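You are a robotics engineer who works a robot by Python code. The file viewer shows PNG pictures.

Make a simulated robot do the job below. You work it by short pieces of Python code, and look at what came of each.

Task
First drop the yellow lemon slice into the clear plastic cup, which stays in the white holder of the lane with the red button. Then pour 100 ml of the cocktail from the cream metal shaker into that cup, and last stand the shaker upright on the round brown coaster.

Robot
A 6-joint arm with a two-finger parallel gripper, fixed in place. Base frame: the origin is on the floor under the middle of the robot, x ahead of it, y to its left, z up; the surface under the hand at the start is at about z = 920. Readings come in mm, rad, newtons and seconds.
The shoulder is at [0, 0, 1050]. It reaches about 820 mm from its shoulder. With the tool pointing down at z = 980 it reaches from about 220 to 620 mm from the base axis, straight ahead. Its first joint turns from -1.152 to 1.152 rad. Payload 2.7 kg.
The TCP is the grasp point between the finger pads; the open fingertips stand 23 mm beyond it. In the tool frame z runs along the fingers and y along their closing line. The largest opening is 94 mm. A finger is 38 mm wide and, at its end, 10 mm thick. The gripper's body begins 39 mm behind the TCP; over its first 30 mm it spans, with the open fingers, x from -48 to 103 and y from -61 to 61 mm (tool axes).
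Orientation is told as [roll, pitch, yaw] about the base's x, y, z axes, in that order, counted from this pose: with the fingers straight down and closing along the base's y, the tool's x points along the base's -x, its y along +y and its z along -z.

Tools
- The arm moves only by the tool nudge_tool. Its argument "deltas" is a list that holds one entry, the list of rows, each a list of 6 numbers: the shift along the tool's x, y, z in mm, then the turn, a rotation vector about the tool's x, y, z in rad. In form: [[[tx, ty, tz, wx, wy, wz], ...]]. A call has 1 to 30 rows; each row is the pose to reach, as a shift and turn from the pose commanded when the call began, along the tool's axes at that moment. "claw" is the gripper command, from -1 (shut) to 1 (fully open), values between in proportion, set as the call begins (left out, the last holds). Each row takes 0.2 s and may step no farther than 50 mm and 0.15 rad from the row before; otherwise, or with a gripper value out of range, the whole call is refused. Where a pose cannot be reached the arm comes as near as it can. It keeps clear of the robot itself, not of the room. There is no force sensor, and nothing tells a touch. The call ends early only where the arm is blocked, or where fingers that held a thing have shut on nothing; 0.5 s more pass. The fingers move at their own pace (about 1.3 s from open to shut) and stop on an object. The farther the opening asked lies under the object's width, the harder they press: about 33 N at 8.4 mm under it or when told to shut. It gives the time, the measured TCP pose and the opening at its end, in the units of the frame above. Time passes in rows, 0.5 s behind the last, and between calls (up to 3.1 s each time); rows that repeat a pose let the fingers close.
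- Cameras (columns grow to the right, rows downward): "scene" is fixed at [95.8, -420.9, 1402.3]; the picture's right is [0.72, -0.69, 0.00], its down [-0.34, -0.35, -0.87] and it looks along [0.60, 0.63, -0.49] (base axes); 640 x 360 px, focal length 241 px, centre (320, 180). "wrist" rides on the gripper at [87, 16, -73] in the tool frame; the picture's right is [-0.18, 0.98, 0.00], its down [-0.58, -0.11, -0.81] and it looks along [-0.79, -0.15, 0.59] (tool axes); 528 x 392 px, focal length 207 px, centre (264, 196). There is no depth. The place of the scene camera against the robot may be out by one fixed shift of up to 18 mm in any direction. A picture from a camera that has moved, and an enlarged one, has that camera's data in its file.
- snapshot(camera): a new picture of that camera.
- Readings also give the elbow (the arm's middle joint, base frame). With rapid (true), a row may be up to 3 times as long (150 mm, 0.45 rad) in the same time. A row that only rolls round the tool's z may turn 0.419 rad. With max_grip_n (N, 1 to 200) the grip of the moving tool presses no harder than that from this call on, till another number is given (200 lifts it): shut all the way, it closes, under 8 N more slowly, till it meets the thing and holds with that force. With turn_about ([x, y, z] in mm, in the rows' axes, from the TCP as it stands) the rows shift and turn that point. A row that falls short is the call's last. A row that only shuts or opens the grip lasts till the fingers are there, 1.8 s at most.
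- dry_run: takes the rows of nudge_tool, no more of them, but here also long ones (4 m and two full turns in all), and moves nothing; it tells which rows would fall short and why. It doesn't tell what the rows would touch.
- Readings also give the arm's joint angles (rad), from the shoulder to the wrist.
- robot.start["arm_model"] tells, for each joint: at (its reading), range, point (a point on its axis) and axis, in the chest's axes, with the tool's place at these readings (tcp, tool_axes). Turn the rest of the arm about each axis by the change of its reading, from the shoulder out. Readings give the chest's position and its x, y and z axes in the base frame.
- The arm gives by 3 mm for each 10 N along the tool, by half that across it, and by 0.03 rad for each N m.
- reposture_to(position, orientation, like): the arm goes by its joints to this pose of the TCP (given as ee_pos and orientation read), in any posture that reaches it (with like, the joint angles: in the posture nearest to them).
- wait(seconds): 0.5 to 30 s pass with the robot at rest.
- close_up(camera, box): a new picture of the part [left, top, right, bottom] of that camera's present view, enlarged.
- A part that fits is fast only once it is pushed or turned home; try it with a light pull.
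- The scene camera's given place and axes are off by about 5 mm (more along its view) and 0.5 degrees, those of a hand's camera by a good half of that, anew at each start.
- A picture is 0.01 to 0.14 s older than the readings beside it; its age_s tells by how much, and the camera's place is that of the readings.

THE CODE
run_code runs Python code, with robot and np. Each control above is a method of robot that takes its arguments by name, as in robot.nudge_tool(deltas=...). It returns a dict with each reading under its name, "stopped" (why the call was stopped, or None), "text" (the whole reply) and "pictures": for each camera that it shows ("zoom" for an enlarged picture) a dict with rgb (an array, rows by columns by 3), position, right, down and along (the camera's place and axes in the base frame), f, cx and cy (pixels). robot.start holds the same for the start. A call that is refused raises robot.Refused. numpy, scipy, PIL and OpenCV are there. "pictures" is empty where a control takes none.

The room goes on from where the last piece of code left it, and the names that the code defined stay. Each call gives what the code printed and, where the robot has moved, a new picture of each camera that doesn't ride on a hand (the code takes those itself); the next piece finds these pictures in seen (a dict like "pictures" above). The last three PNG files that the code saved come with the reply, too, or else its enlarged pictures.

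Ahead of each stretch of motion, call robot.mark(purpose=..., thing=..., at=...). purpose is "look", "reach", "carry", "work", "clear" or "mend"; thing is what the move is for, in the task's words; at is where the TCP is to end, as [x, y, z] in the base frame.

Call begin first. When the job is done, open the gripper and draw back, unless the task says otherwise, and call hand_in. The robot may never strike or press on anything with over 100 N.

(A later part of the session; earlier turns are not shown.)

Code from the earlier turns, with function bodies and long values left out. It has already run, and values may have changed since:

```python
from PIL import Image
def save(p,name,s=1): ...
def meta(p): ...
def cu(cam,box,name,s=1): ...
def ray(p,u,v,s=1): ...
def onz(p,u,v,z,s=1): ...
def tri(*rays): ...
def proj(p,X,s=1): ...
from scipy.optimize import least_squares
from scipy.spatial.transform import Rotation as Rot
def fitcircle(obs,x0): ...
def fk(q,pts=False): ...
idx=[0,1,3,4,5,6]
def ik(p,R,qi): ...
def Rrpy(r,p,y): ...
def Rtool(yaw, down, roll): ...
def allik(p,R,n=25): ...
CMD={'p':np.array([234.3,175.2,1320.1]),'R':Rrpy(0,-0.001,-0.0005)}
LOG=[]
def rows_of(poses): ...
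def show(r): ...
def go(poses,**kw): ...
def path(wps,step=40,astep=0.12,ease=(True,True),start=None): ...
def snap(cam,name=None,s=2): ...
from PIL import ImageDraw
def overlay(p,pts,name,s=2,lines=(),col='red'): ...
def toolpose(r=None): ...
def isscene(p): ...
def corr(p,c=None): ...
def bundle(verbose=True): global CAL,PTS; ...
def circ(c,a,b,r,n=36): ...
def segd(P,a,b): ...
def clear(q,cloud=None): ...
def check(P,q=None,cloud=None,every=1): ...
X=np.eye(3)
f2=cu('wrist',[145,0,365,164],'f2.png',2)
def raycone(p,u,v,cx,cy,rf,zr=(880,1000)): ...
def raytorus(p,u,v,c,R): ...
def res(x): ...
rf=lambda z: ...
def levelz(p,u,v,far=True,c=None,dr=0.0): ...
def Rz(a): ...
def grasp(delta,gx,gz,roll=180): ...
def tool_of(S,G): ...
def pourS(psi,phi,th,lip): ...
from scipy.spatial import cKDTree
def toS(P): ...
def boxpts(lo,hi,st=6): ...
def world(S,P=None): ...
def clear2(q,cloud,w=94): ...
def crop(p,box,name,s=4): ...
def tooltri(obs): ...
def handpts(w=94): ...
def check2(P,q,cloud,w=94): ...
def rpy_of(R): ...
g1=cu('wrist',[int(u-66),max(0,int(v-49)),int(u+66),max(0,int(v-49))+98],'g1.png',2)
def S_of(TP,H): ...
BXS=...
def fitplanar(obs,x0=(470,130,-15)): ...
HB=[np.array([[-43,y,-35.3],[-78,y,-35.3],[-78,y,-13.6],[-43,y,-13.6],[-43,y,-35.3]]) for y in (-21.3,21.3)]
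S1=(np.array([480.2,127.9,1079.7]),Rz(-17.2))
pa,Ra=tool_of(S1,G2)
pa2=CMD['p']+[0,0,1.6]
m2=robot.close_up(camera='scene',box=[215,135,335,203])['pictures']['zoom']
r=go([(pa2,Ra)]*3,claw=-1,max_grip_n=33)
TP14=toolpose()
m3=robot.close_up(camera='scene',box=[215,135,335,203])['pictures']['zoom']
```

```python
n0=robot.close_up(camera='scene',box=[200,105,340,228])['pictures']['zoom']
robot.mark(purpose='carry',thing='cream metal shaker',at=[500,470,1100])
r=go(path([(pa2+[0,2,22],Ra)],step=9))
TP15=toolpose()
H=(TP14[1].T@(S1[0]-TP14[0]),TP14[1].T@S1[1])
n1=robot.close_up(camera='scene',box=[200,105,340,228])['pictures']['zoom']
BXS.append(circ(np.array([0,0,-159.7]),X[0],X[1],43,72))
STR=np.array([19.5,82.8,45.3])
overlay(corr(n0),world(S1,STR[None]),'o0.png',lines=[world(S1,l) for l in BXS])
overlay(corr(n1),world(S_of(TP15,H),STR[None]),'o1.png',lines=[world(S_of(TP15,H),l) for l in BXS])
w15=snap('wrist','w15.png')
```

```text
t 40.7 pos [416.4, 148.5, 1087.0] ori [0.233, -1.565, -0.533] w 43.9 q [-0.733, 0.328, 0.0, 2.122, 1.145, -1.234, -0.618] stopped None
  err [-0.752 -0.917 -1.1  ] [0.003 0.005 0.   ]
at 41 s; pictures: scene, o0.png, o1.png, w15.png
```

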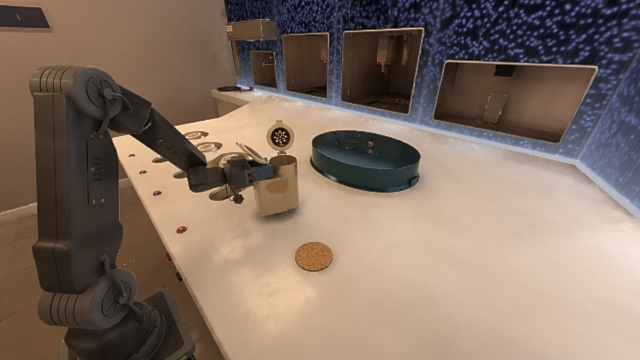

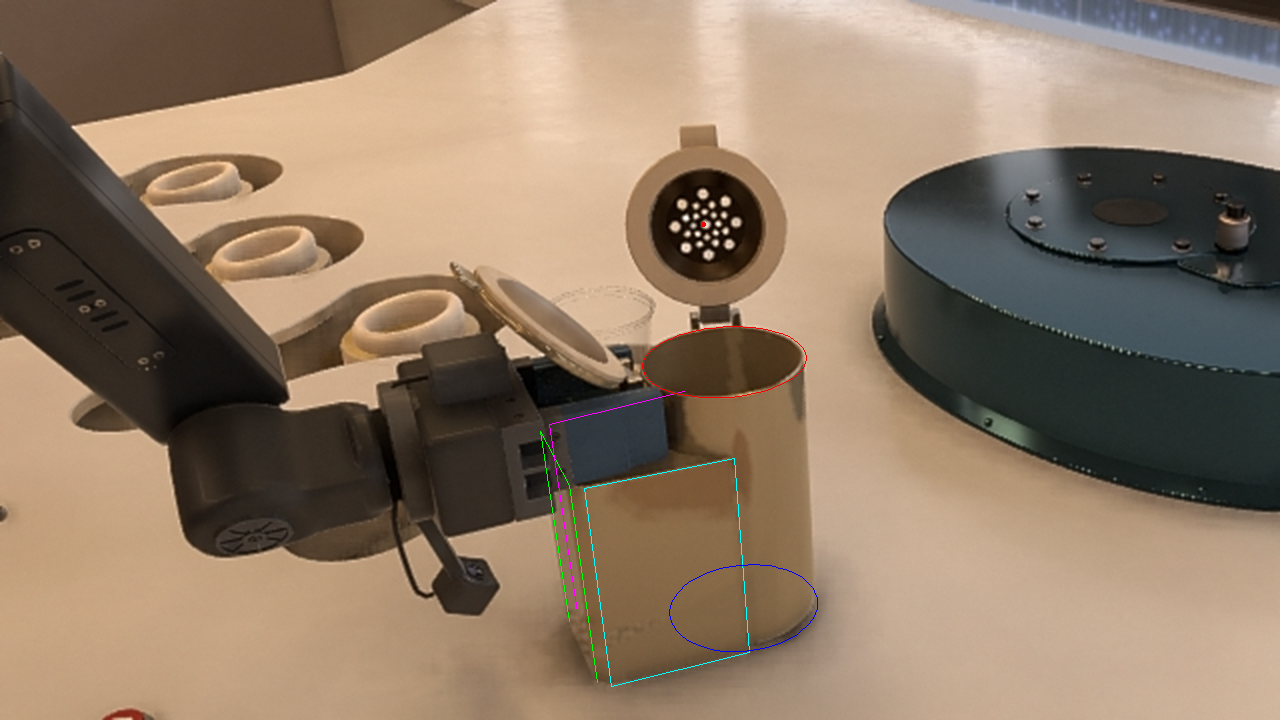

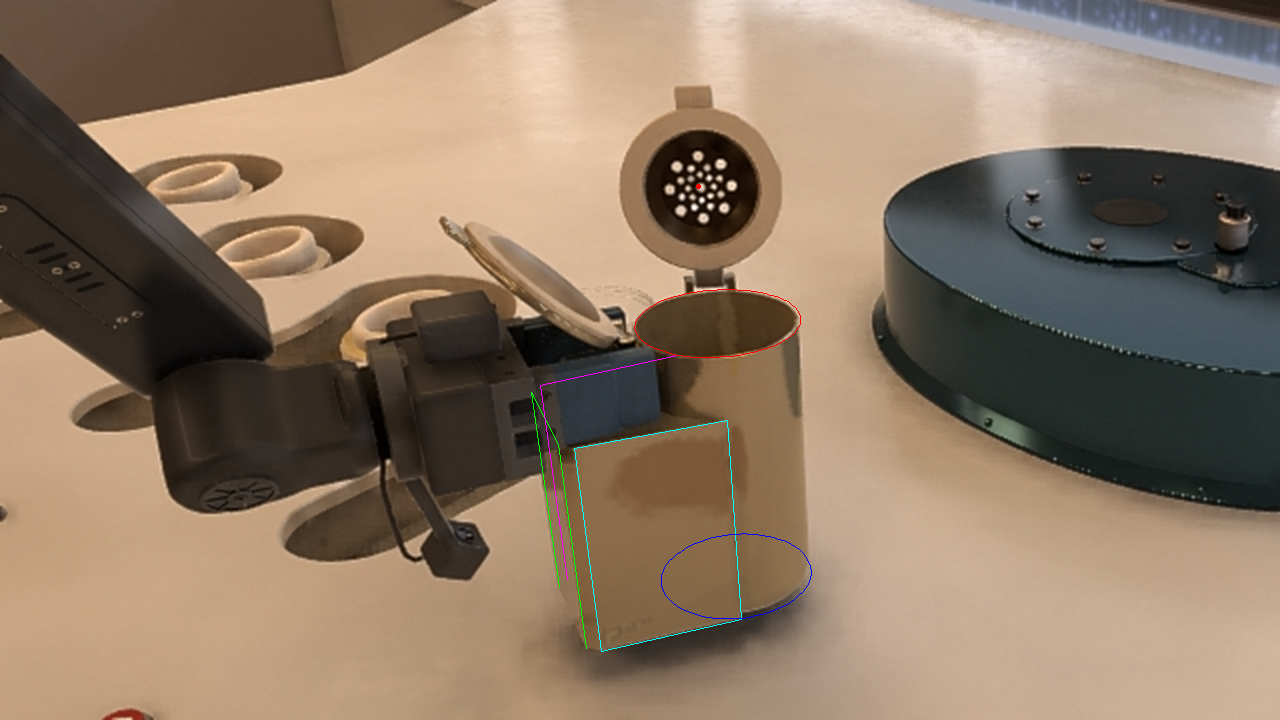

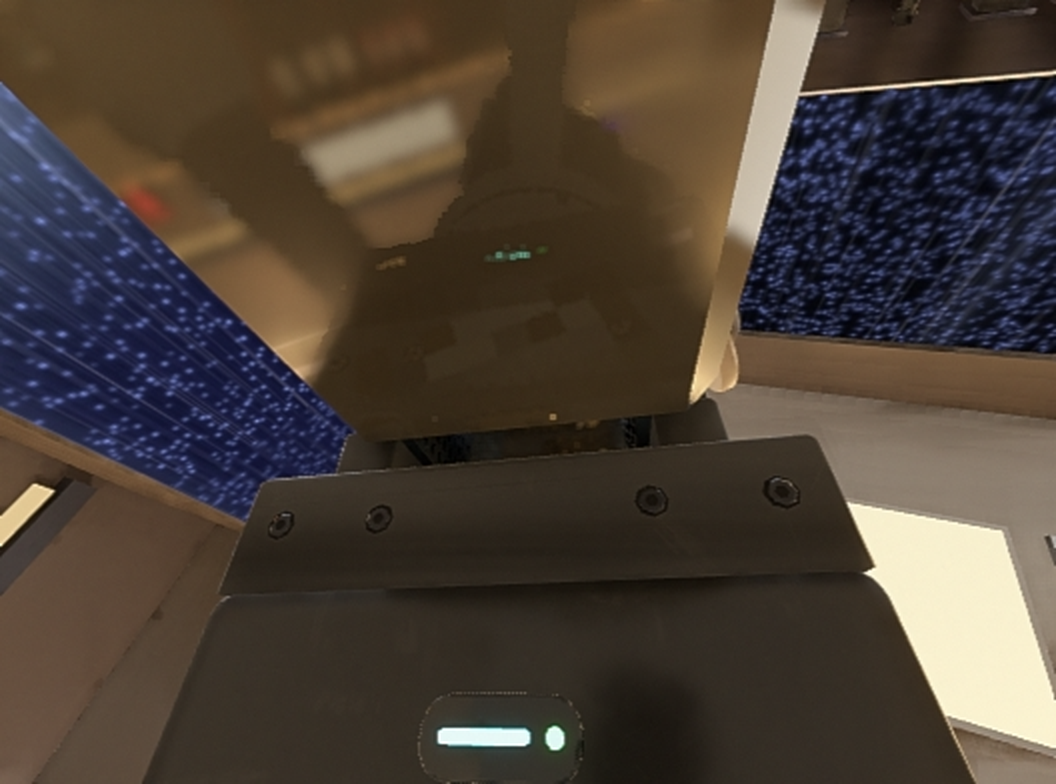

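```python
def Vsh(th,r=41.9,D=156.5,head=0):
    x=np.linspace(-r,r,2001); h=np.clip(D+head/np.cos(np.radians(th))-(r-x)*np.tan(np.radians(th)),0,None)
    return np.trapezoid(2*np.sqrt(np.maximum(r*r-x*x,0))*h,x)/1000 if hasattr(np,'trapezoid') else np.trapz(2*np.sqrt(np.maximum(r*r-x*x,0))*h,x)/1000
for D in (156.5,148):
    V0=np.pi*41.9**2*(D-78)/1000
    print(D,round(V0),[(t,round(V0-Vsh(t,D=D))) for t in range(60,71)])
GH=(-H[1].T@H[0],H[1].T)
print(GH[0],Rot.from_matrix(GH[1]@Rtool(0,0,0).T).as_rotvec())
PSI,PHI=-7,-45
dP=np.array([np.cos(np.radians(PSI+PHI)),np.sin(np.radians(PSI+PHI)),0])
CC=np.array([567,413,989.])
def PS(th,s,z): return pourS(PSI,PHI,th,CC+dP*s+[0,0,z])
WP=[tool_of((np.array([487,170,1145.]),Rz(-15.5)),GH),
    tool_of(pourS(-11,PHI,3,[530,275,1178]),GH),
    tool_of(pourS(-8,PHI,16,[545,385,1165]),GH),
    tool_of(PS(35,-25,108),GH),
    tool_of(PS(50,-24,56),GH)]
P=path(WP,step=26,astep=0.075)
CUPD=np.vstack([circ(np.r_[CC[:2],z],X[0],X[1],r,90) for z,r in ((989,42.5),(986,43),(975,39),(960,37))]+[circ(np.r_[CC[:2],935],X[0],X[1],50,90),circ(np.array([526,627,937.]),X[0],X[1],50,90)])
kdc=cKDTree(CUPD)
def checkS(P,q=None):
    q=np.array(LOG[-1]['joint angles']) if q is None else q; pp=CMD['p']
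    for i,(p,R) in enumerate(P):
        q,e=ik(p,R,q); S=S_of((p,R),H); W=world(S)
        print(i,p.round(0),'step',round(np.linalg.norm(p-pp)),q[idx].round(2),round(e,1),'tilt',np.degrees(np.arccos(S[1][2,2])).round(1),'cup',kdc.query(W)[0].min().round(1),'zmin',W[:,2].min().round(1),clear2(q,CUPD,44)[2]); pp=p
    return q
checkS(P); print(len(P))
```

```text
156.5 433 [(60, -30), (61, -13), (62, 4), (63, 23), (64, 42), (65, 61), (66, 81), (67, 100), (68, 120), (69, 139), (70, 158)]
148 386 [(60, -30), (61, -13), (62, 4), (63, 21), (64, 39), (65, 57), (66, 75), (67, 92), (68, 110), (69, 127), (70, 144)]
[-65.587  -0.832 -15.3  ] [-0.001 -0.001  0.003]
0 [ 418.  154. 1095.] step 9 [-0.74  0.31  2.1   1.15 -1.22 -0.65] 0.0 tilt 0.1 cup 197.9 zmin 950.4 981
1 [ 420.  164. 1109.] step 17 [-0.75  0.29  2.07  1.17 -1.21 -0.7 ] 0.0 tilt 0.0 cup 188.8 zmin 964.2 994
2 [ 423.  182. 1127.] step 26 [-0.78  0.28  2.01  1.21 -1.18 -0.78] 0.0 tilt 0.0 cup 174.1 zmin 982.2 1012
3 [ 426.  205. 1138.] step 26 [-0.8   0.29  1.94  1.25 -1.17 -0.84] 0.0 tilt 0.5 cup 150.5 zmin 993.0 1025
4 [ 429.  229. 1147.] step 26 [-0.83  0.31  1.87  1.28 -1.16 -0.9 ] 0.0 tilt 1.0 cup 126.1 zmin 1001.2 1034
5 [ 433.  253. 1155.] step 26 [-0.86  0.34  1.79  1.32 -1.16 -0.95] 0.0 tilt 1.5 cup 102.1 zmin 1007.6 1042
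6 [ 436.  278. 1160.] step 26 [-0.89  0.37  1.71  1.35 -1.15 -1.  ] 0.0 tilt 2.1 cup 78.9 zmin 1012.5 1048
7 [ 439.  303. 1165.] step 26 [-0.92  0.42  1.62  1.38 -1.15 -1.04] 0.0 tilt 2.6 cup 58.0 zmin 1016.2 1053
8 [ 442.  328. 1168.] step 26 [-0.94  0.46  1.53  1.42 -1.14 -1.09] 0.0 tilt 3.7 cup 40.8 zmin 1017.8 1058
9 [ 445.  354. 1170.] step 26 [-0.95  0.51  1.42  1.49 -1.13 -1.13] 0.0 tilt 6.5 cup 31.8 zmin 1016.4 1064
10 [ 447.  379. 1172.] step 26 [-0.97  0.56  1.32  1.55 -1.12 -1.18] 0.0 tilt 9.2 cup 27.8 zmin 1015.2 1069
11 [ 450.  405. 1174.] step 26 [-0.98  0.61  1.2   1.62 -1.1  -1.23] 0.0 tilt 12.2 cup 25.0 zmin 1013.7 1075
12 [ 454.  428. 1175.] step 24 [-0.99  0.67  1.08  1.7  -1.09 -1.27] 0.0 tilt 16.1 cup 22.5 zmin 1011.2 1081
13 [ 456.  441. 1171.] step 14 [-0.99  0.7   1.01  1.78 -1.07 -1.29] 0.0 tilt 20.3 cup 23.4 zmin 1004.7 1085
14 [ 459.  453. 1163.] step 15 [-0.98  0.74  0.95  1.85 -1.05 -1.3 ] 0.0 tilt 24.5 cup 34.5 zmin 994.0 1084
15 [ 461.  462. 1151.] step 15 [-0.98  0.77  0.91  1.91 -1.03 -1.29] 0.0 tilt 28.8 cup 43.4 zmin 981.6 1080
16 [ 463.  467. 1140.] step 13 [-0.96  0.78  0.89  1.97 -1.   -1.27] 0.0 tilt 33.0 cup 47.2 zmin 970.2 1077
17 [ 466.  468. 1131.] step 10 [-0.95  0.78  0.9   2.03 -0.96 -1.25] 0.0 tilt 37.3 cup 47.2 zmin 961.7 1076
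18 [ 468.  467. 1122.] step 9 [-0.93  0.78  0.92  2.08 -0.93 -1.23] 0.0 tilt 41.5 cup 40.4 zmin 954.4 1076
19 [ 470.  464. 1112.] step 10 [-0.91  0.77  0.95  2.14 -0.88 -1.2 ] 0.0 tilt 45.8 cup 33.7 zmin 947.8 1071
20 [ 472.  460. 1106.] step 7 [-0.89  0.76  0.98  2.17 -0.84 -1.19] 0.0 tilt 48.6 cup 30.8 zmin 944.0 1064
21 [ 473.  457. 1103.] step 4 [-0.88  0.75  1.    2.19 -0.82 -1.18] 0.0 tilt 50.0 cup 29.9 zmin 942.2 1061
22
at 41 s; pictures: none, as the robot has not moved
```

```python
t=robot.dry_run(deltas=[rows_of(P)])['text']; print(t)
if 'every row' in t:
    robot.mark(purpose='carry',thing='cream metal shaker',at=[float(x) for x in P[-1][0].round()])
    r=go(P)
    TP16=toolpose()
    def look(tag):
        a=robot.close_up(camera='scene',box=[180,115,330,199])['pictures']['zoom']
        S=S_of(toolpose(),H); print('tilt',np.degrees(np.arccos(S[1][2,2])).round(2))
        overlay(corr(a),world(S,STR[None]),tag+'a.png',lines=[world(S,l) for l in BXS[3:]]+[circ(CC,X[0],X[1],41.5,72)])
        b=cu('scene',[212,135,318,195],tag+'b.png',2)
        w=snap('wrist',tag+'w.png')
        return a,b,w
    L50=look('p50')
```

```text
every row is in reach
t 45.6 pos [475.0, 457.2, 1102.1] ori [0.786, -0.698, -0.907] w 43.9 q [-0.88, 0.756, 0.0, 0.995, 2.192, -0.822, -1.183] stopped None
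  err [ 2.138 -0.007 -1.082] [-0.     0.002 -0.001]
tilt 50.07
at 46 s; pictures: scene, p50a.png, p50b.png, p50w.png
```

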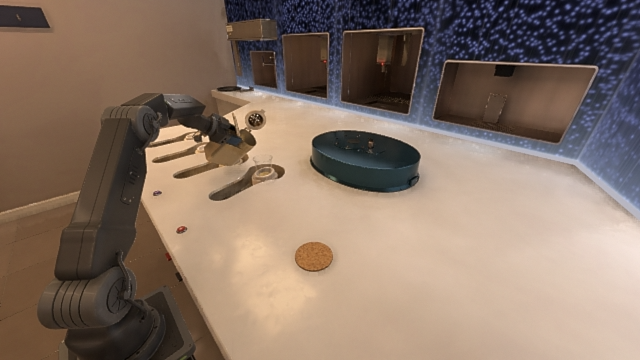

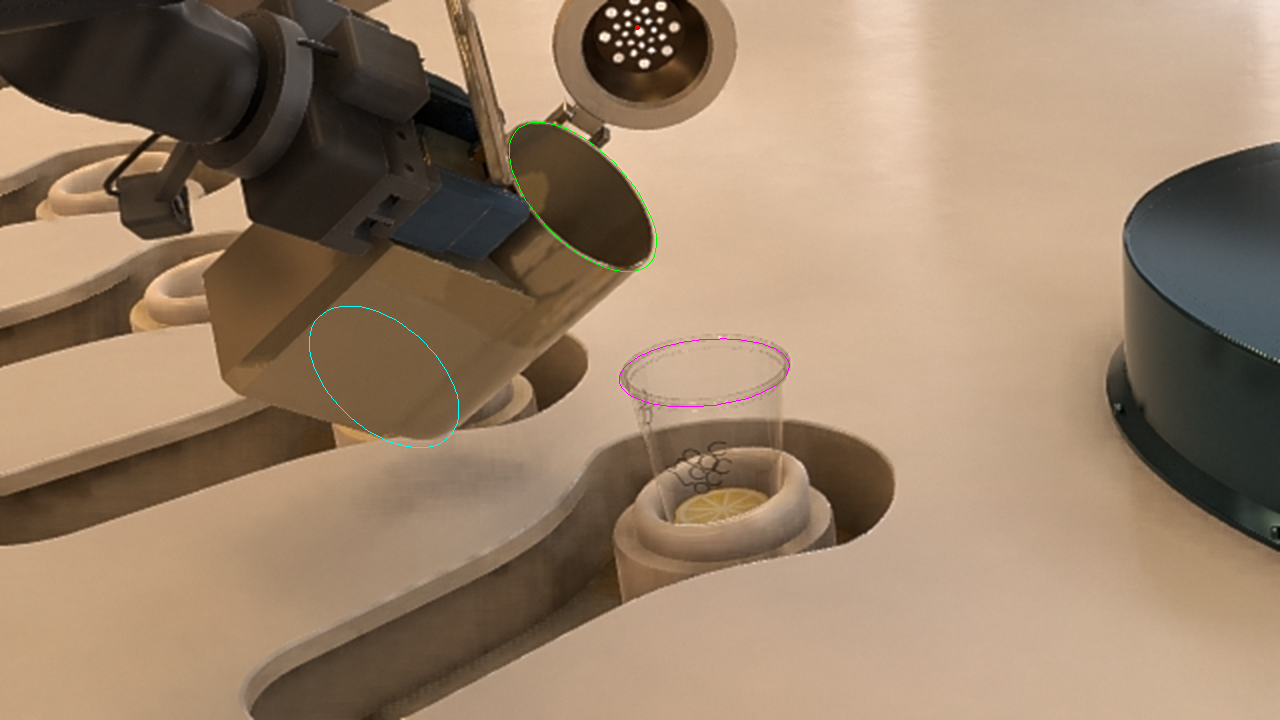

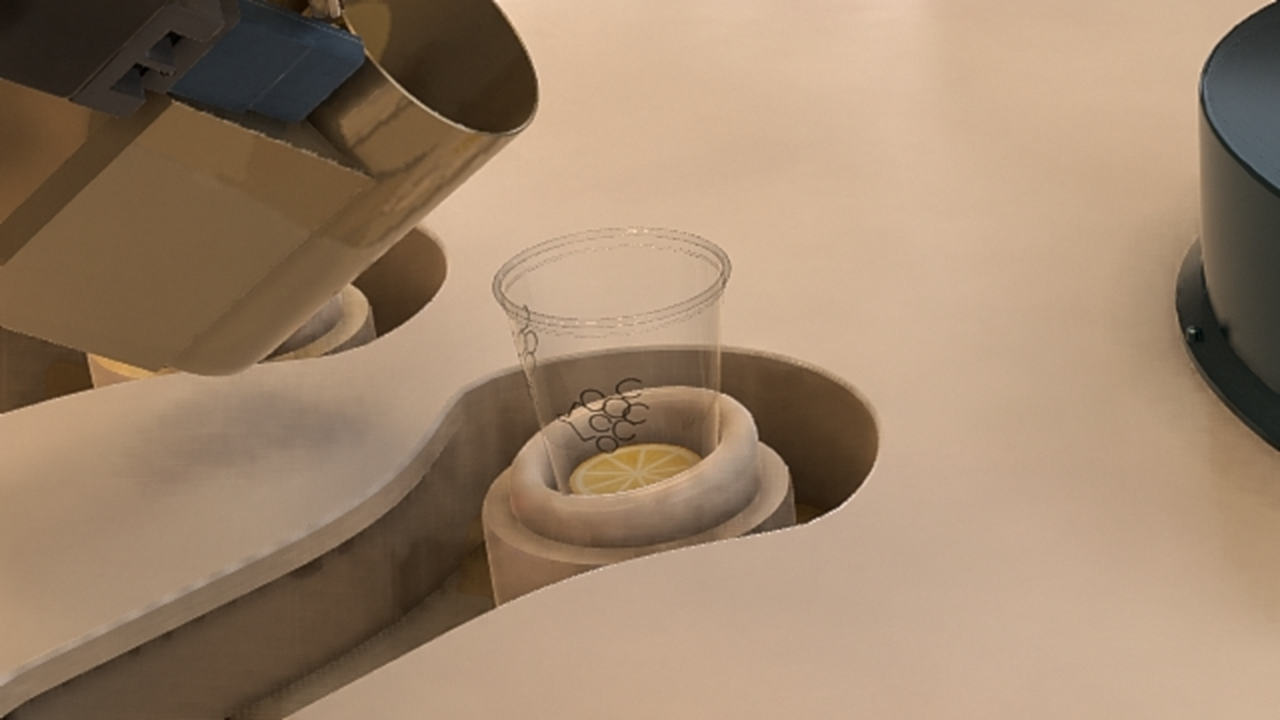

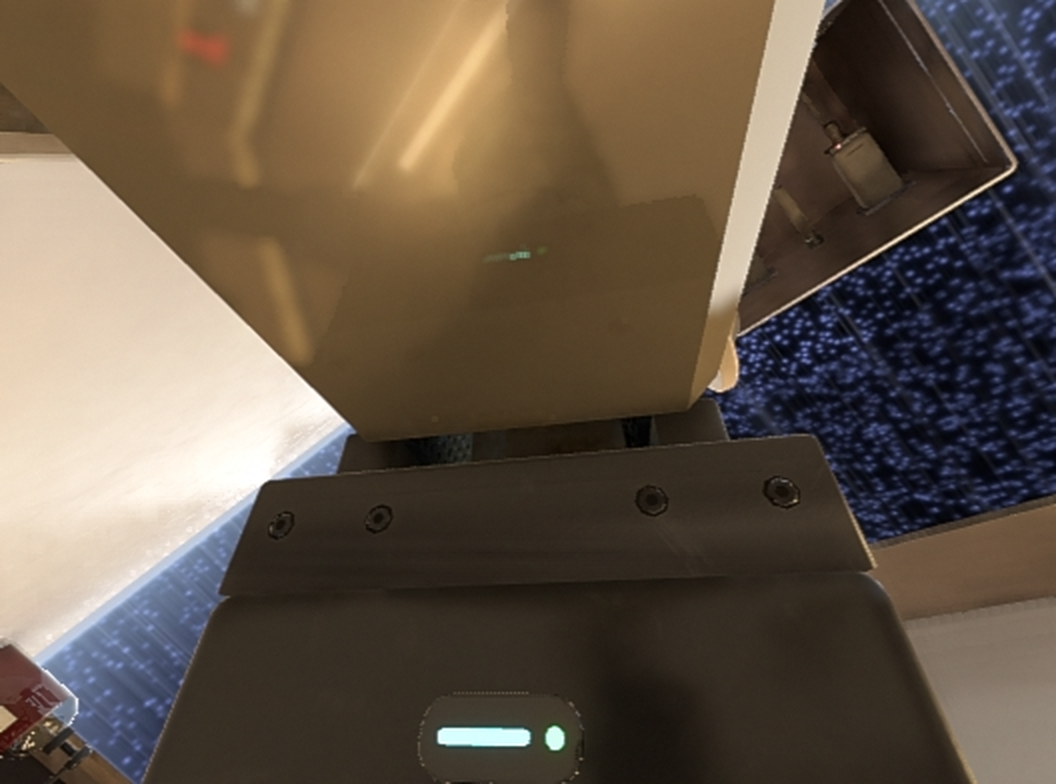

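```python
def cropg(p,box,name,s=6,grid=True,lines=(),gain=1.0):
    # box in native px of p; ticks in 2x coordinates
    a=p['rgb'].astype(float)[box[1]:box[3],box[0]:box[2]]
    a=np.clip((a-a.mean((0,1)))*gain+a.mean((0,1)),0,255)
    im=Image.fromarray(a.astype(np.uint8)); im=im.resize((im.width*s,im.height*s),Image.BICUBIC); d=ImageDraw.Draw(im)
    if grid:
        for u in range((box[0]//10+1)*10,box[2],10):
            d.text(((u-box[0])*s-8,0),str(2*u),fill='blue')
            for v in range((box[1]//10+1)*10,box[3],10):
                x,y=(u-box[0])*s,(v-box[1])*s; d.line([x-2,y,x+2,y],fill='blue'); d.line([x,y-2,x,y+2],fill='blue')
        for v in range((box[1]//10+1)*10,box[3],10): d.text((0,(v-box[1])*s-5),str(2*v),fill='blue')
    cols=['lime','cyan','magenta','red','blue','white','orange']
    for i,ln in enumerate(lines):
        q=(proj(corr(p),np.array(ln))-box[:2])*s; d.line([tuple(x) for x in q],fill=cols[i%7],width=1)
    im.save(name)
cb0=L50[1]
cropg(cb0,(235,105,385,265),'o1.png',7,gain=1.6)
ms=robot.close_up(camera='scene',box=[195,110,301,170])['pictures']['zoom']
cropg(ms,(240,100,390,230),'o2.png',7,gain=1.8,grid=False)
```

```text
at 46 s; pictures: o1.png, o2.png
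```

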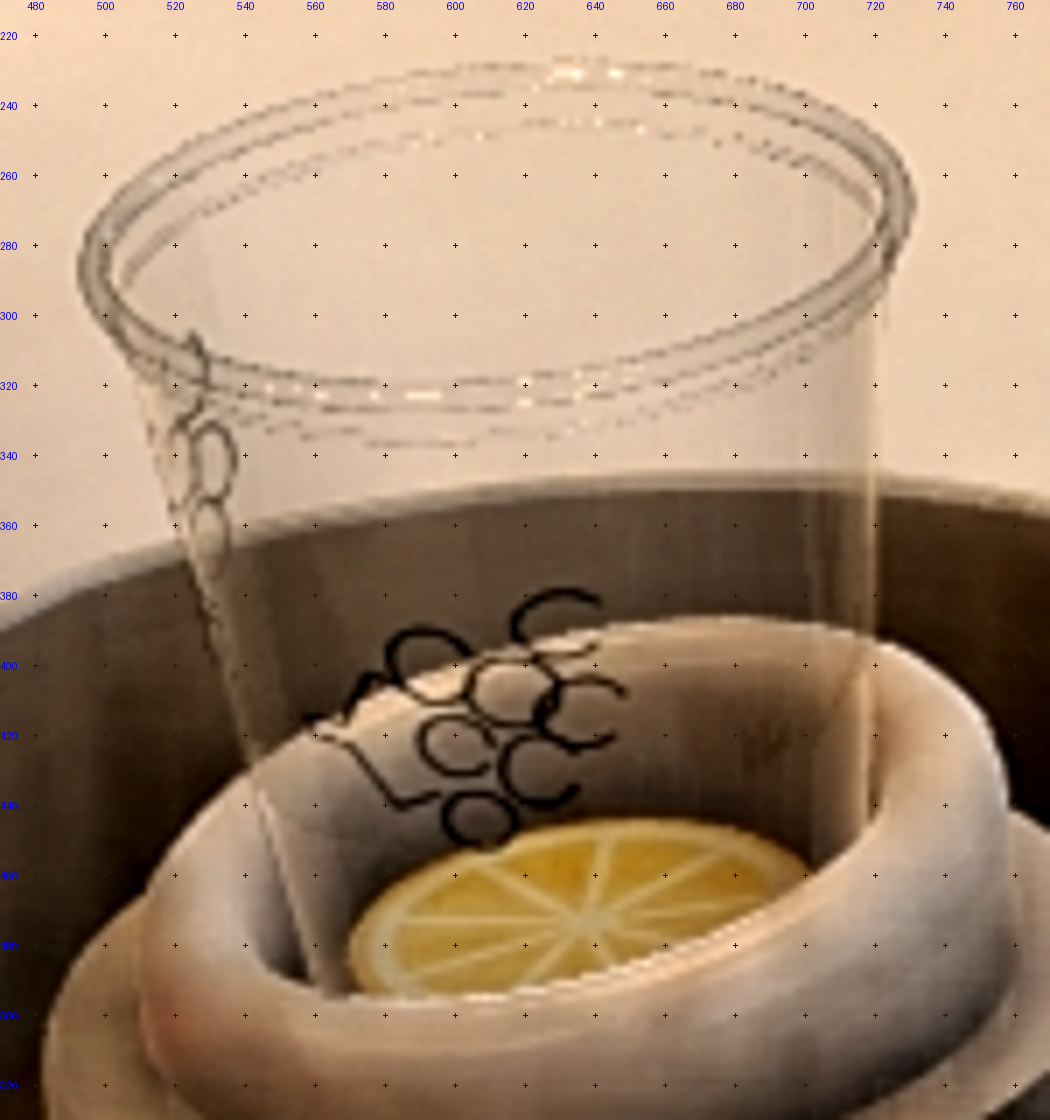

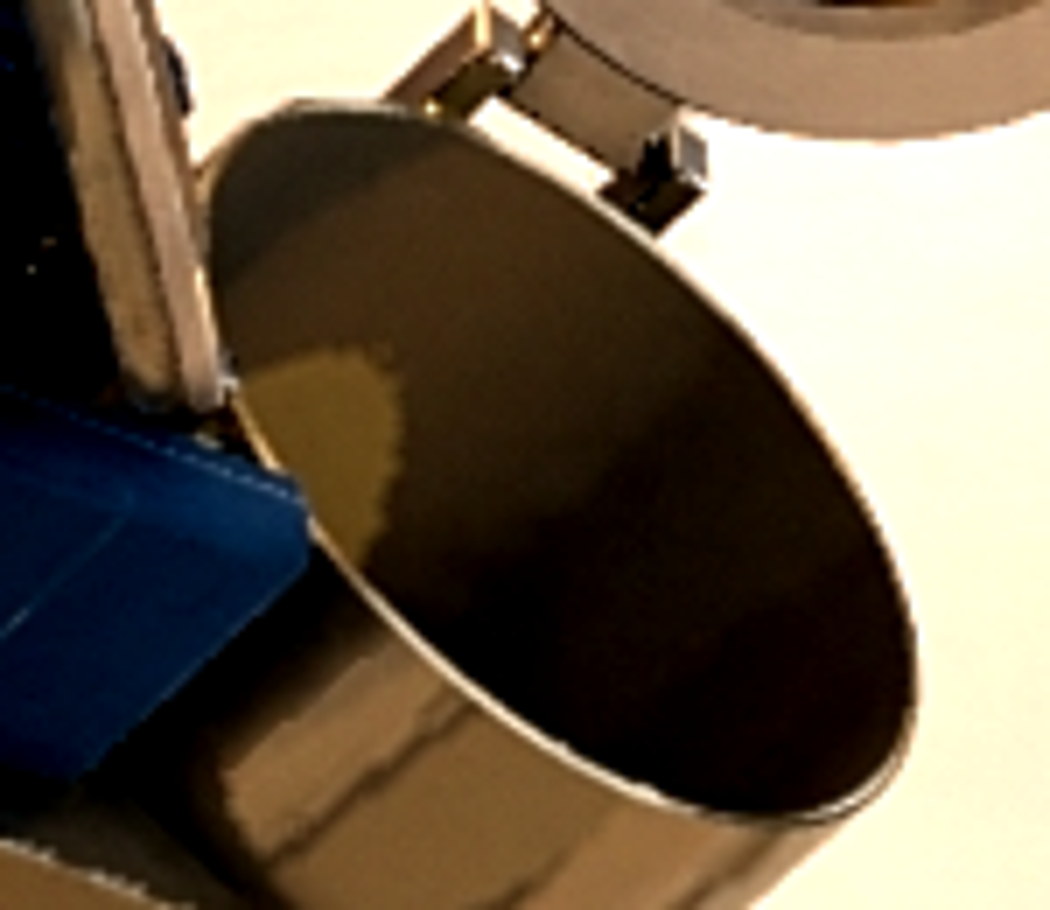

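```python
def c7(x,y,box=(235,105),s=7): return (2*(box[0]+x/s),2*(box[1]+y/s))
torS=[c7(*p) for p in [(79,270),(110,270),(914,200),(884,200),(600,62),(600,88),(400,380),(400,410),(250,119),(250,147),(800,97),(800,125),(700,343),(700,371),(200,355),(200,383)]]
wallS=[c7(*p) for p in [(154,460),(183,555),(218,665),(240,735),(280,868),(311,975),(879,380),(878,520),(877,620),(874,740),(872,810)]]
torG=[(370,623),(788,549),(450,640),(600,616),(700,590),(600,548),(700,533),(450,579)]
wallG=[(335,160),(346,260),(363,430),(378,560),(660,50),(690,190),(706,260),(750,440),(765,505)]
torF=[(222,622),(920,533),(700,462),(500,482),(350,526),(300,675),(430,684),(600,672),(800,620),(700,499),(500,519)]
wallF=[(231,30),(233,120),(237,300),(240,480),(784,10),(813,150),(859,360),(874,440)]
def cupfit(views,prior=0.02):
    def res(x):
        out=[]; R=Rot.from_rotvec([x[7],x[8],0]).as_matrix()
        for k,(p,T,Wl,wt) in enumerate(views):
            pc=corr(p); off=x[9+2*k:11+2*k]
            def lr(u,v):
                o,d=ray(pc,u,v,2); o=o+off[0]*pc['right']+off[1]*np.array([0,0,1.]); return (o-x[:3])@R,d@R
            C=circ(np.zeros(3),X[0],X[1],x[3],1440)
            for u,v in T:
                o,d=lr(u,v); out.append((np.linalg.norm(np.cross(C-o,d),axis=1).min()-x[4])*wt)
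            for u,v in Wl:
                o,d=lr(u,v); z=np.linspace(-110,5,4601); Q=o+np.outer((z-o[2])/d[2],d)
                out.append((np.hypot(Q[:,0],Q[:,1])-(x[5]+x[6]*(z+70))).min()*wt)
            out+=list(off/1.5)
        return out+[x[7]/prior,x[8]/prior]
    x0=np.r_[567,413,988,40,1.4,31,0.13,0.001,0.001,np.full(2*len(views),0.1)]
    sc_=np.r_[1,1,1,1,1,1,0.01,0.01,0.01,np.ones(2*len(views))]
    f=least_squares(lambda y:res(x0+(y-1)*sc_),np.ones(len(x0)),diff_step=0.02)
    return x0+(f.x-1)*sc_,f.fun,np.sqrt(np.diag(np.linalg.inv(f.jac.T@f.jac)))*sc_
CF,fun,sd=cupfit([(cb0,torS,wallS,4),(g1,torG,wallG,2.5),(f2,torF,wallF,2.5)]); print(CF,sd,np.round(fun,1),sep='\n')
def adj(p,k):
    pc=corr(p); off=CF[9+2*k:11+2*k]; pc['position']=pc['position']+off[0]*pc['right']+off[1]*np.array([0,0,1.]); return pc
LC=tri(ray(adj(cb0,0),*c7(590,920),2),ray(adj(g1,1),497,74,2)); print('lemon top',LC)
for uv in [c7(348,955),c7(640,819),c7(450,866),c7(800,865)]: print(np.linalg.norm(onz(adj(cb0,0),*uv,LC[0][2],2)-LC[0]))
for uv in [(450,132),(550,113),(626,45),(390,122)]: print(np.linalg.norm(onz(adj(g1,1),*uv,LC[0][2],2)-LC[0]))
for uv in [(485,77),(350,10),(635,2)]: print(np.linalg.norm(onz(adj(f2,2),*uv,LC[0][2],2)-LC[0]))
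S=S_of(TP16,H); up=S[1][2]
def surf(S,depth,r=41.9):
    up=S[1][2]; C=circ(np.zeros(3),X[0],X[1],r,90); C[:,2]=-depth-(C[:,0]*up[0]+C[:,1]*up[1])/up[2]; return world(S,C)
cropg(ms,(200,100,390,260),'o2.png',6,gain=1.8,grid=False,lines=[surf(S,78),world(S,BXS[3])])
```

```text
[563.974 412.136 989.476  39.67    1.432  30.047   0.123  -0.     -0.007
  -2.782  -2.374  -0.955   1.363   0.318   0.978]
[0.492 0.998 0.878 0.114 0.055 0.11  0.003 0.002 0.002 0.56  0.92  0.92
 0.89  0.996 0.884]
[-0.1  0.6  1.2 -0.7 -0.1 -0.5  1.6 -1.4 -0.5 -0.4 -1.4  0.8 -1.1 -0.
 -0.4 -0.7  1.3  1.   0.1 -0.4 -0.6 -0.3 -1.4 -0.4  0.3  0.3  0.2 -1.9
 -1.6  0.5  0.   1.1  0.9 -0.1  0.2  0.4  1.5 -0.1 -0.4  0.  -0.6  0.9
 -0.4 -0.6  0.  -0.1 -0.6  0.9  0.2 -0.2  0.3  0.5 -0.5  0.3  0.3  1.2
 -0.7 -0.3 -0.6 -0.1 -0.1  0.1  0.5  0.9  0.4  0.1 -0.6  0.2  0.7 -0.
 -0.4]
lemon top (array([565.4, 413.4, 910.1]), [0.1, 0.1])
24.882619038709326
23.0287661046702
21.000229141708488
23.380468881267642
25.201643366615528
25.236360577336768
23.037097434477655
23.890022655015365
24.221237224682465
22.037458146857517
22.625227131413453
at 46 s; pictures: o2.png
```

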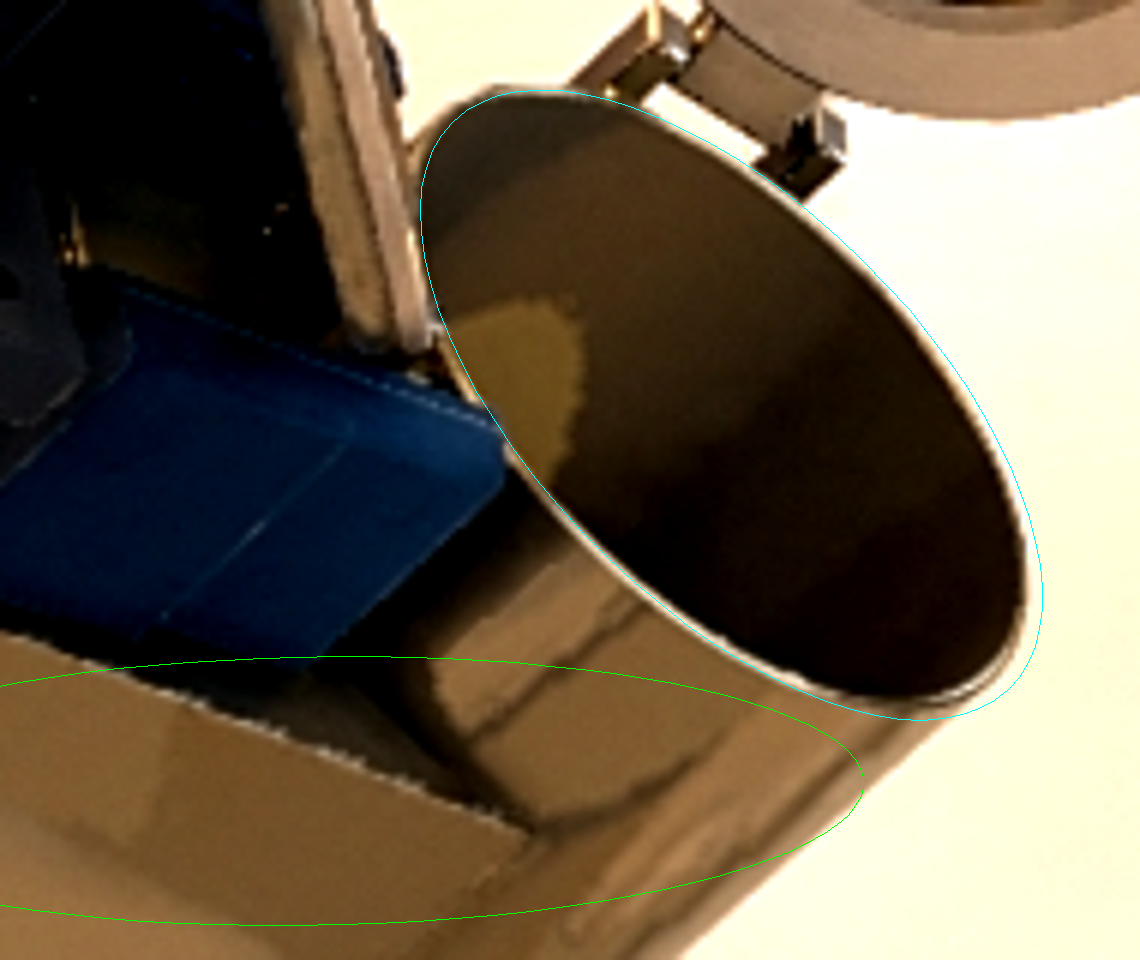

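```python
CC=np.array([564.5,412.3,990.5])
CUPD=np.vstack([circ(np.r_[CC[:2],z],X[0],X[1],r,120) for z,r in ((991,40),(989.5,41.2),(975,37.5),(960,35.5))]+[circ(np.r_[CC[:2],935],X[0],X[1],50,90),circ(np.array([526,627,937.]),X[0],X[1],50,90)]); kdc=cKDTree(CUPD)
OFF=np.array([-2,0,1.1])
def PT_(th):
    s=np.interp(th,[50,60,64,70],[-24,-15,-13,-12]); z=np.interp(th,[50,55,60,64,70],[54,40,28,23,19])
    p,R=tool_of(PS(th,s,z),GH); return p+OFF,R
ths=[50.7,52,53.6,55.2,56.7,58,59.1,60,60.7,61.3,61.8,62.3,62.8,63.3,63.7,64.1,64.5]
P=[PT_(t) for t in ths]
checkS(P+[PT_(67),PT_(70)])
robot.mark(purpose='work',thing='pour 100 ml of the cocktail into the clear plastic cup',at=[float(x) for x in PT_(67)[0].round()])
r=go(P)
def look(tag):
    b=robot.close_up(camera='scene',box=[212,135,318,195])['pictures']['zoom']
    S=S_of(toolpose(),H); print('tilt',np.degrees(np.arccos(S[1][2,2])).round(2))
    save(b,tag+'b.png',2)
    cropg(b,(235,105,385,265),tag+'c.png',7,gain=1.4)
    return b
q1_=look('q1')
```

```text
0 [ 469.  455. 1103.] step 4 [-0.88  0.74  1.03  2.19 -0.81 -1.17] 0.0 tilt 50.7 cup 31.1 zmin 942.3 1060
1 [ 471.  453. 1101.] step 3 [-0.87  0.73  1.04  2.21 -0.79 -1.17] 0.0 tilt 52.0 cup 28.5 zmin 941.5 1058
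2 [ 473.  451. 1098.] step 4 [-0.86  0.73  1.05  2.24 -0.77 -1.17] 0.0 tilt 53.6 cup 25.2 zmin 940.6 1055
3 [ 475.  448. 1095.] step 4 [-0.85  0.72  1.06  2.26 -0.75 -1.17] 0.0 tilt 55.2 cup 22.0 zmin 939.8 1052
4 [ 477.  446. 1093.] step 4 [-0.84  0.72  1.07  2.29 -0.73 -1.17] 0.0 tilt 56.7 cup 19.2 zmin 939.7 1050
5 [ 478.  444. 1092.] step 3 [-0.83  0.71  1.08  2.31 -0.71 -1.18] 0.0 tilt 58.0 cup 16.7 zmin 939.6 1048
6 [ 480.  442. 1090.] step 3 [-0.82  0.71  1.09  2.33 -0.7  -1.18] 0.0 tilt 59.1 cup 14.6 zmin 939.6 1046
7 [ 481.  441. 1089.] step 2 [-0.81  0.71  1.1   2.34 -0.68 -1.18] 0.0 tilt 60.0 cup 12.9 zmin 939.6 1045
8 [ 482.  440. 1089.] step 1 [-0.8   0.71  1.1   2.36 -0.68 -1.19] 0.0 tilt 60.7 cup 12.4 zmin 940.4 1045
9 [ 482.  439. 1089.] step 1 [-0.8   0.7   1.11  2.37 -0.67 -1.19] 0.0 tilt 61.3 cup 12.0 zmin 941.1 1045
10 [ 483.  438. 1088.] step 1 [-0.79  0.7   1.11  2.38 -0.66 -1.2 ] 0.0 tilt 61.8 cup 11.7 zmin 941.7 1044
11 [ 483.  437. 1088.] step 1 [-0.79  0.7   1.11  2.39 -0.66 -1.2 ] 0.0 tilt 62.3 cup 11.3 zmin 942.4 1044
12 [ 484.  437. 1088.] step 1 [-0.79  0.7   1.11  2.41 -0.65 -1.21] 0.0 tilt 62.8 cup 11.0 zmin 943.0 1044
13 [ 484.  436. 1088.] step 1 [-0.78  0.7   1.12  2.42 -0.65 -1.21] 0.0 tilt 63.3 cup 10.6 zmin 943.6 1044
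14 [ 485.  436. 1088.] step 1 [-0.78  0.7   1.12  2.43 -0.64 -1.22] 0.0 tilt 63.7 cup 10.4 zmin 944.1 1044
15 [ 485.  435. 1088.] step 1 [-0.78  0.69  1.12  2.43 -0.64 -1.22] 0.0 tilt 64.1 cup 10.2 zmin 944.6 1044
16 [ 486.  435. 1088.] step 1 [-0.77  0.69  1.12  2.44 -0.63 -1.23] 0.0 tilt 64.5 cup 10.2 zmin 945.4 1044
17 [ 488.  432. 1088.] step 4 [-0.75  0.69  1.14  2.51 -0.61 -1.26] 0.0 tilt 67.0 cup 10.1 zmin 950.1 1044
18 [ 491.  428. 1089.] step 5 [-0.73  0.68  1.15  2.59 -0.58 -1.3 ] 0.0 tilt 70.0 cup 9.6 zmin 955.9 1045
t 49.3 pos [485.6, 435.3, 1086.7] ori [0.785, -0.449, -0.906] w 43.9 q [-0.775, 0.696, 0.0, 1.121, 2.438, -0.637, -1.222] stopped None
  err [ 0.097  0.733 -1.119] [-0.004  0.001 -0.   ]
tilt 64.34
at 49 s; pictures: scene, q1b.png, q1c.png
```

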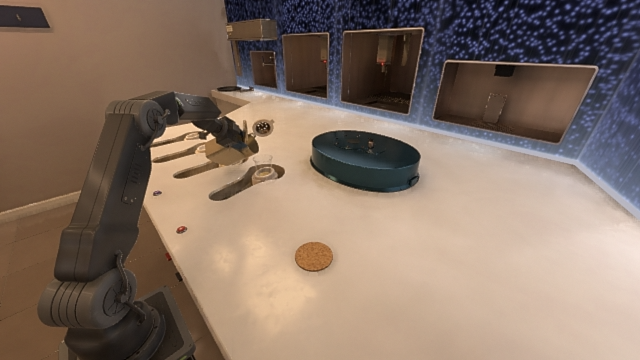

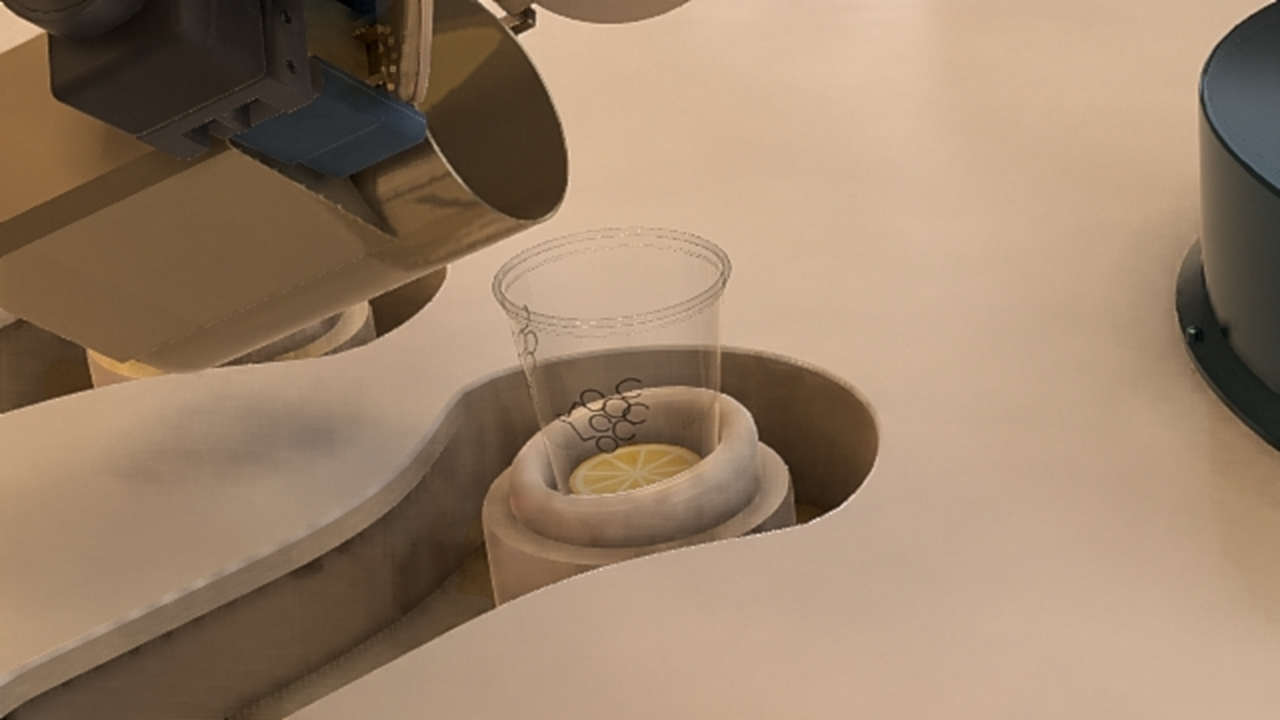

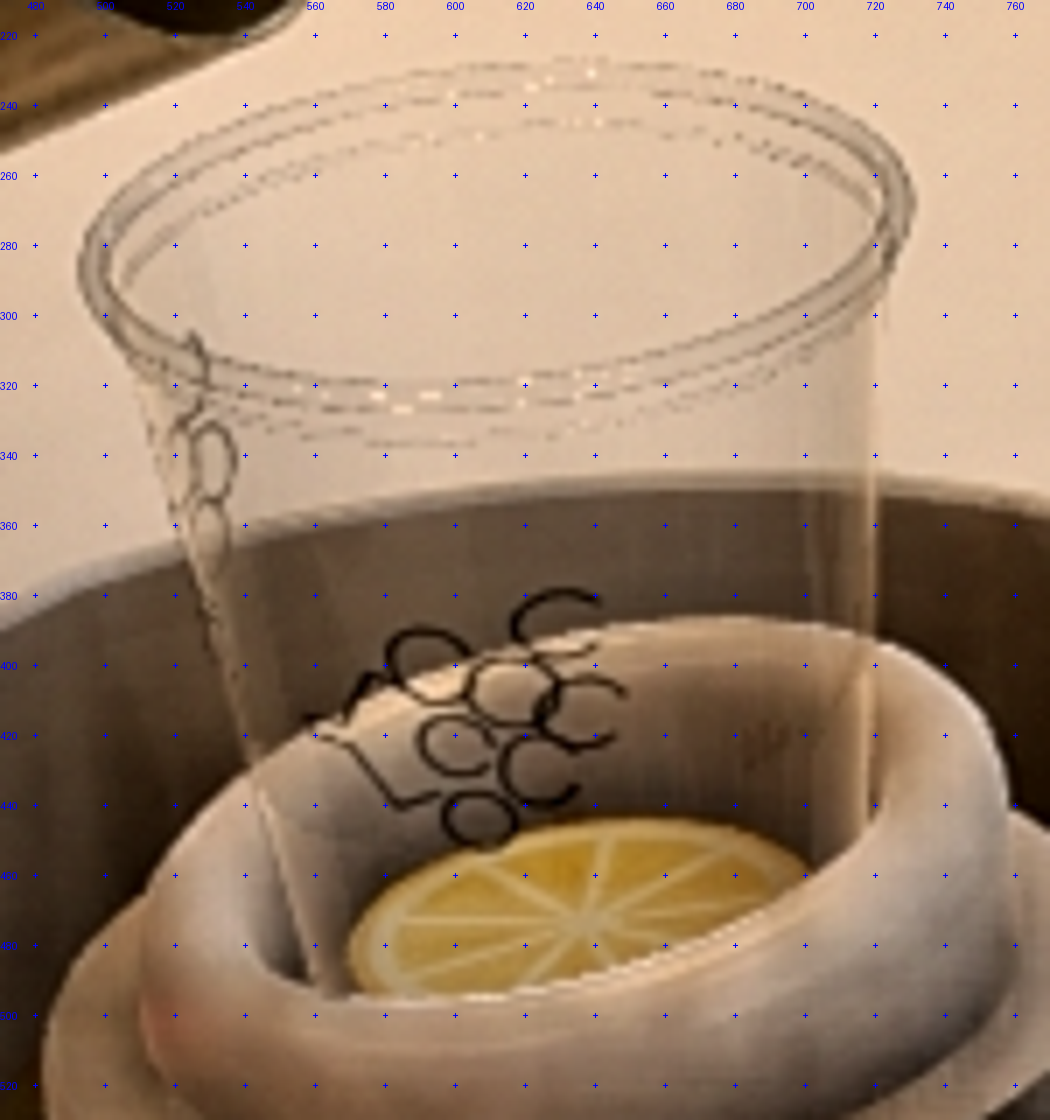

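```python
def surf2(S,below,r=41.1):
    up=S[1][2]; C=circ(np.zeros(3),X[0],X[1],r,180); lip=(C@up).min(); C[:,2]=(lip-below-(C[:,0]*up[0]+C[:,1]*up[1]))/up[2]; return world(S,C)
def mouth(b,name,lines=True):
    S=S_of(toolpose(),H)
    a=b['rgb'].astype(float)[0:130,190:300]; a=np.clip((a/255)**0.8*255*2.2-60,0,255)
    im=Image.fromarray(a.astype(np.uint8)); im=im.resize((im.width*6,im.height*6),Image.BICUBIC)
    im2=im.copy(); d=ImageDraw.Draw(im2)
    for bl,c in ((0,'lime'),(4,'cyan'),(8,'magenta')):
        q=(proj(corr(b),surf2(S,bl))-[190,0]-[2,1])*6; d.line([tuple(x) for x in q],fill=c)
    o=Image.new('RGB',(im.width*2,im.height)); o.paste(im,(0,0)); o.paste(im2,(im.width,0)); o.save(name)
b=robot.close_up(camera='scene',box=[212,135,318,195])['pictures']['zoom']
mouth(b,'o1.png')
ov=cu('scene',[150,95,390,230],'o2.png',2)
print([(t,round(Vsh(t,r=41.1))) for t in range(62,88)])
```

```text
[(62, 420), (63, 403), (64, 384), (65, 365), (66, 346), (67, 327), (68, 308), (69, 290), (70, 271), (71, 252), (72, 234), (73, 216), (74, 198), (75, 181), (76, 164), (77, 148), (78, 132), (79, 116), (80, 101), (81, 87), (82, 73), (83, 60), (84, 48), (85, 37), (86, 27), (87, 17)]
at 49 s; pictures: o1.png, o2.png
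```

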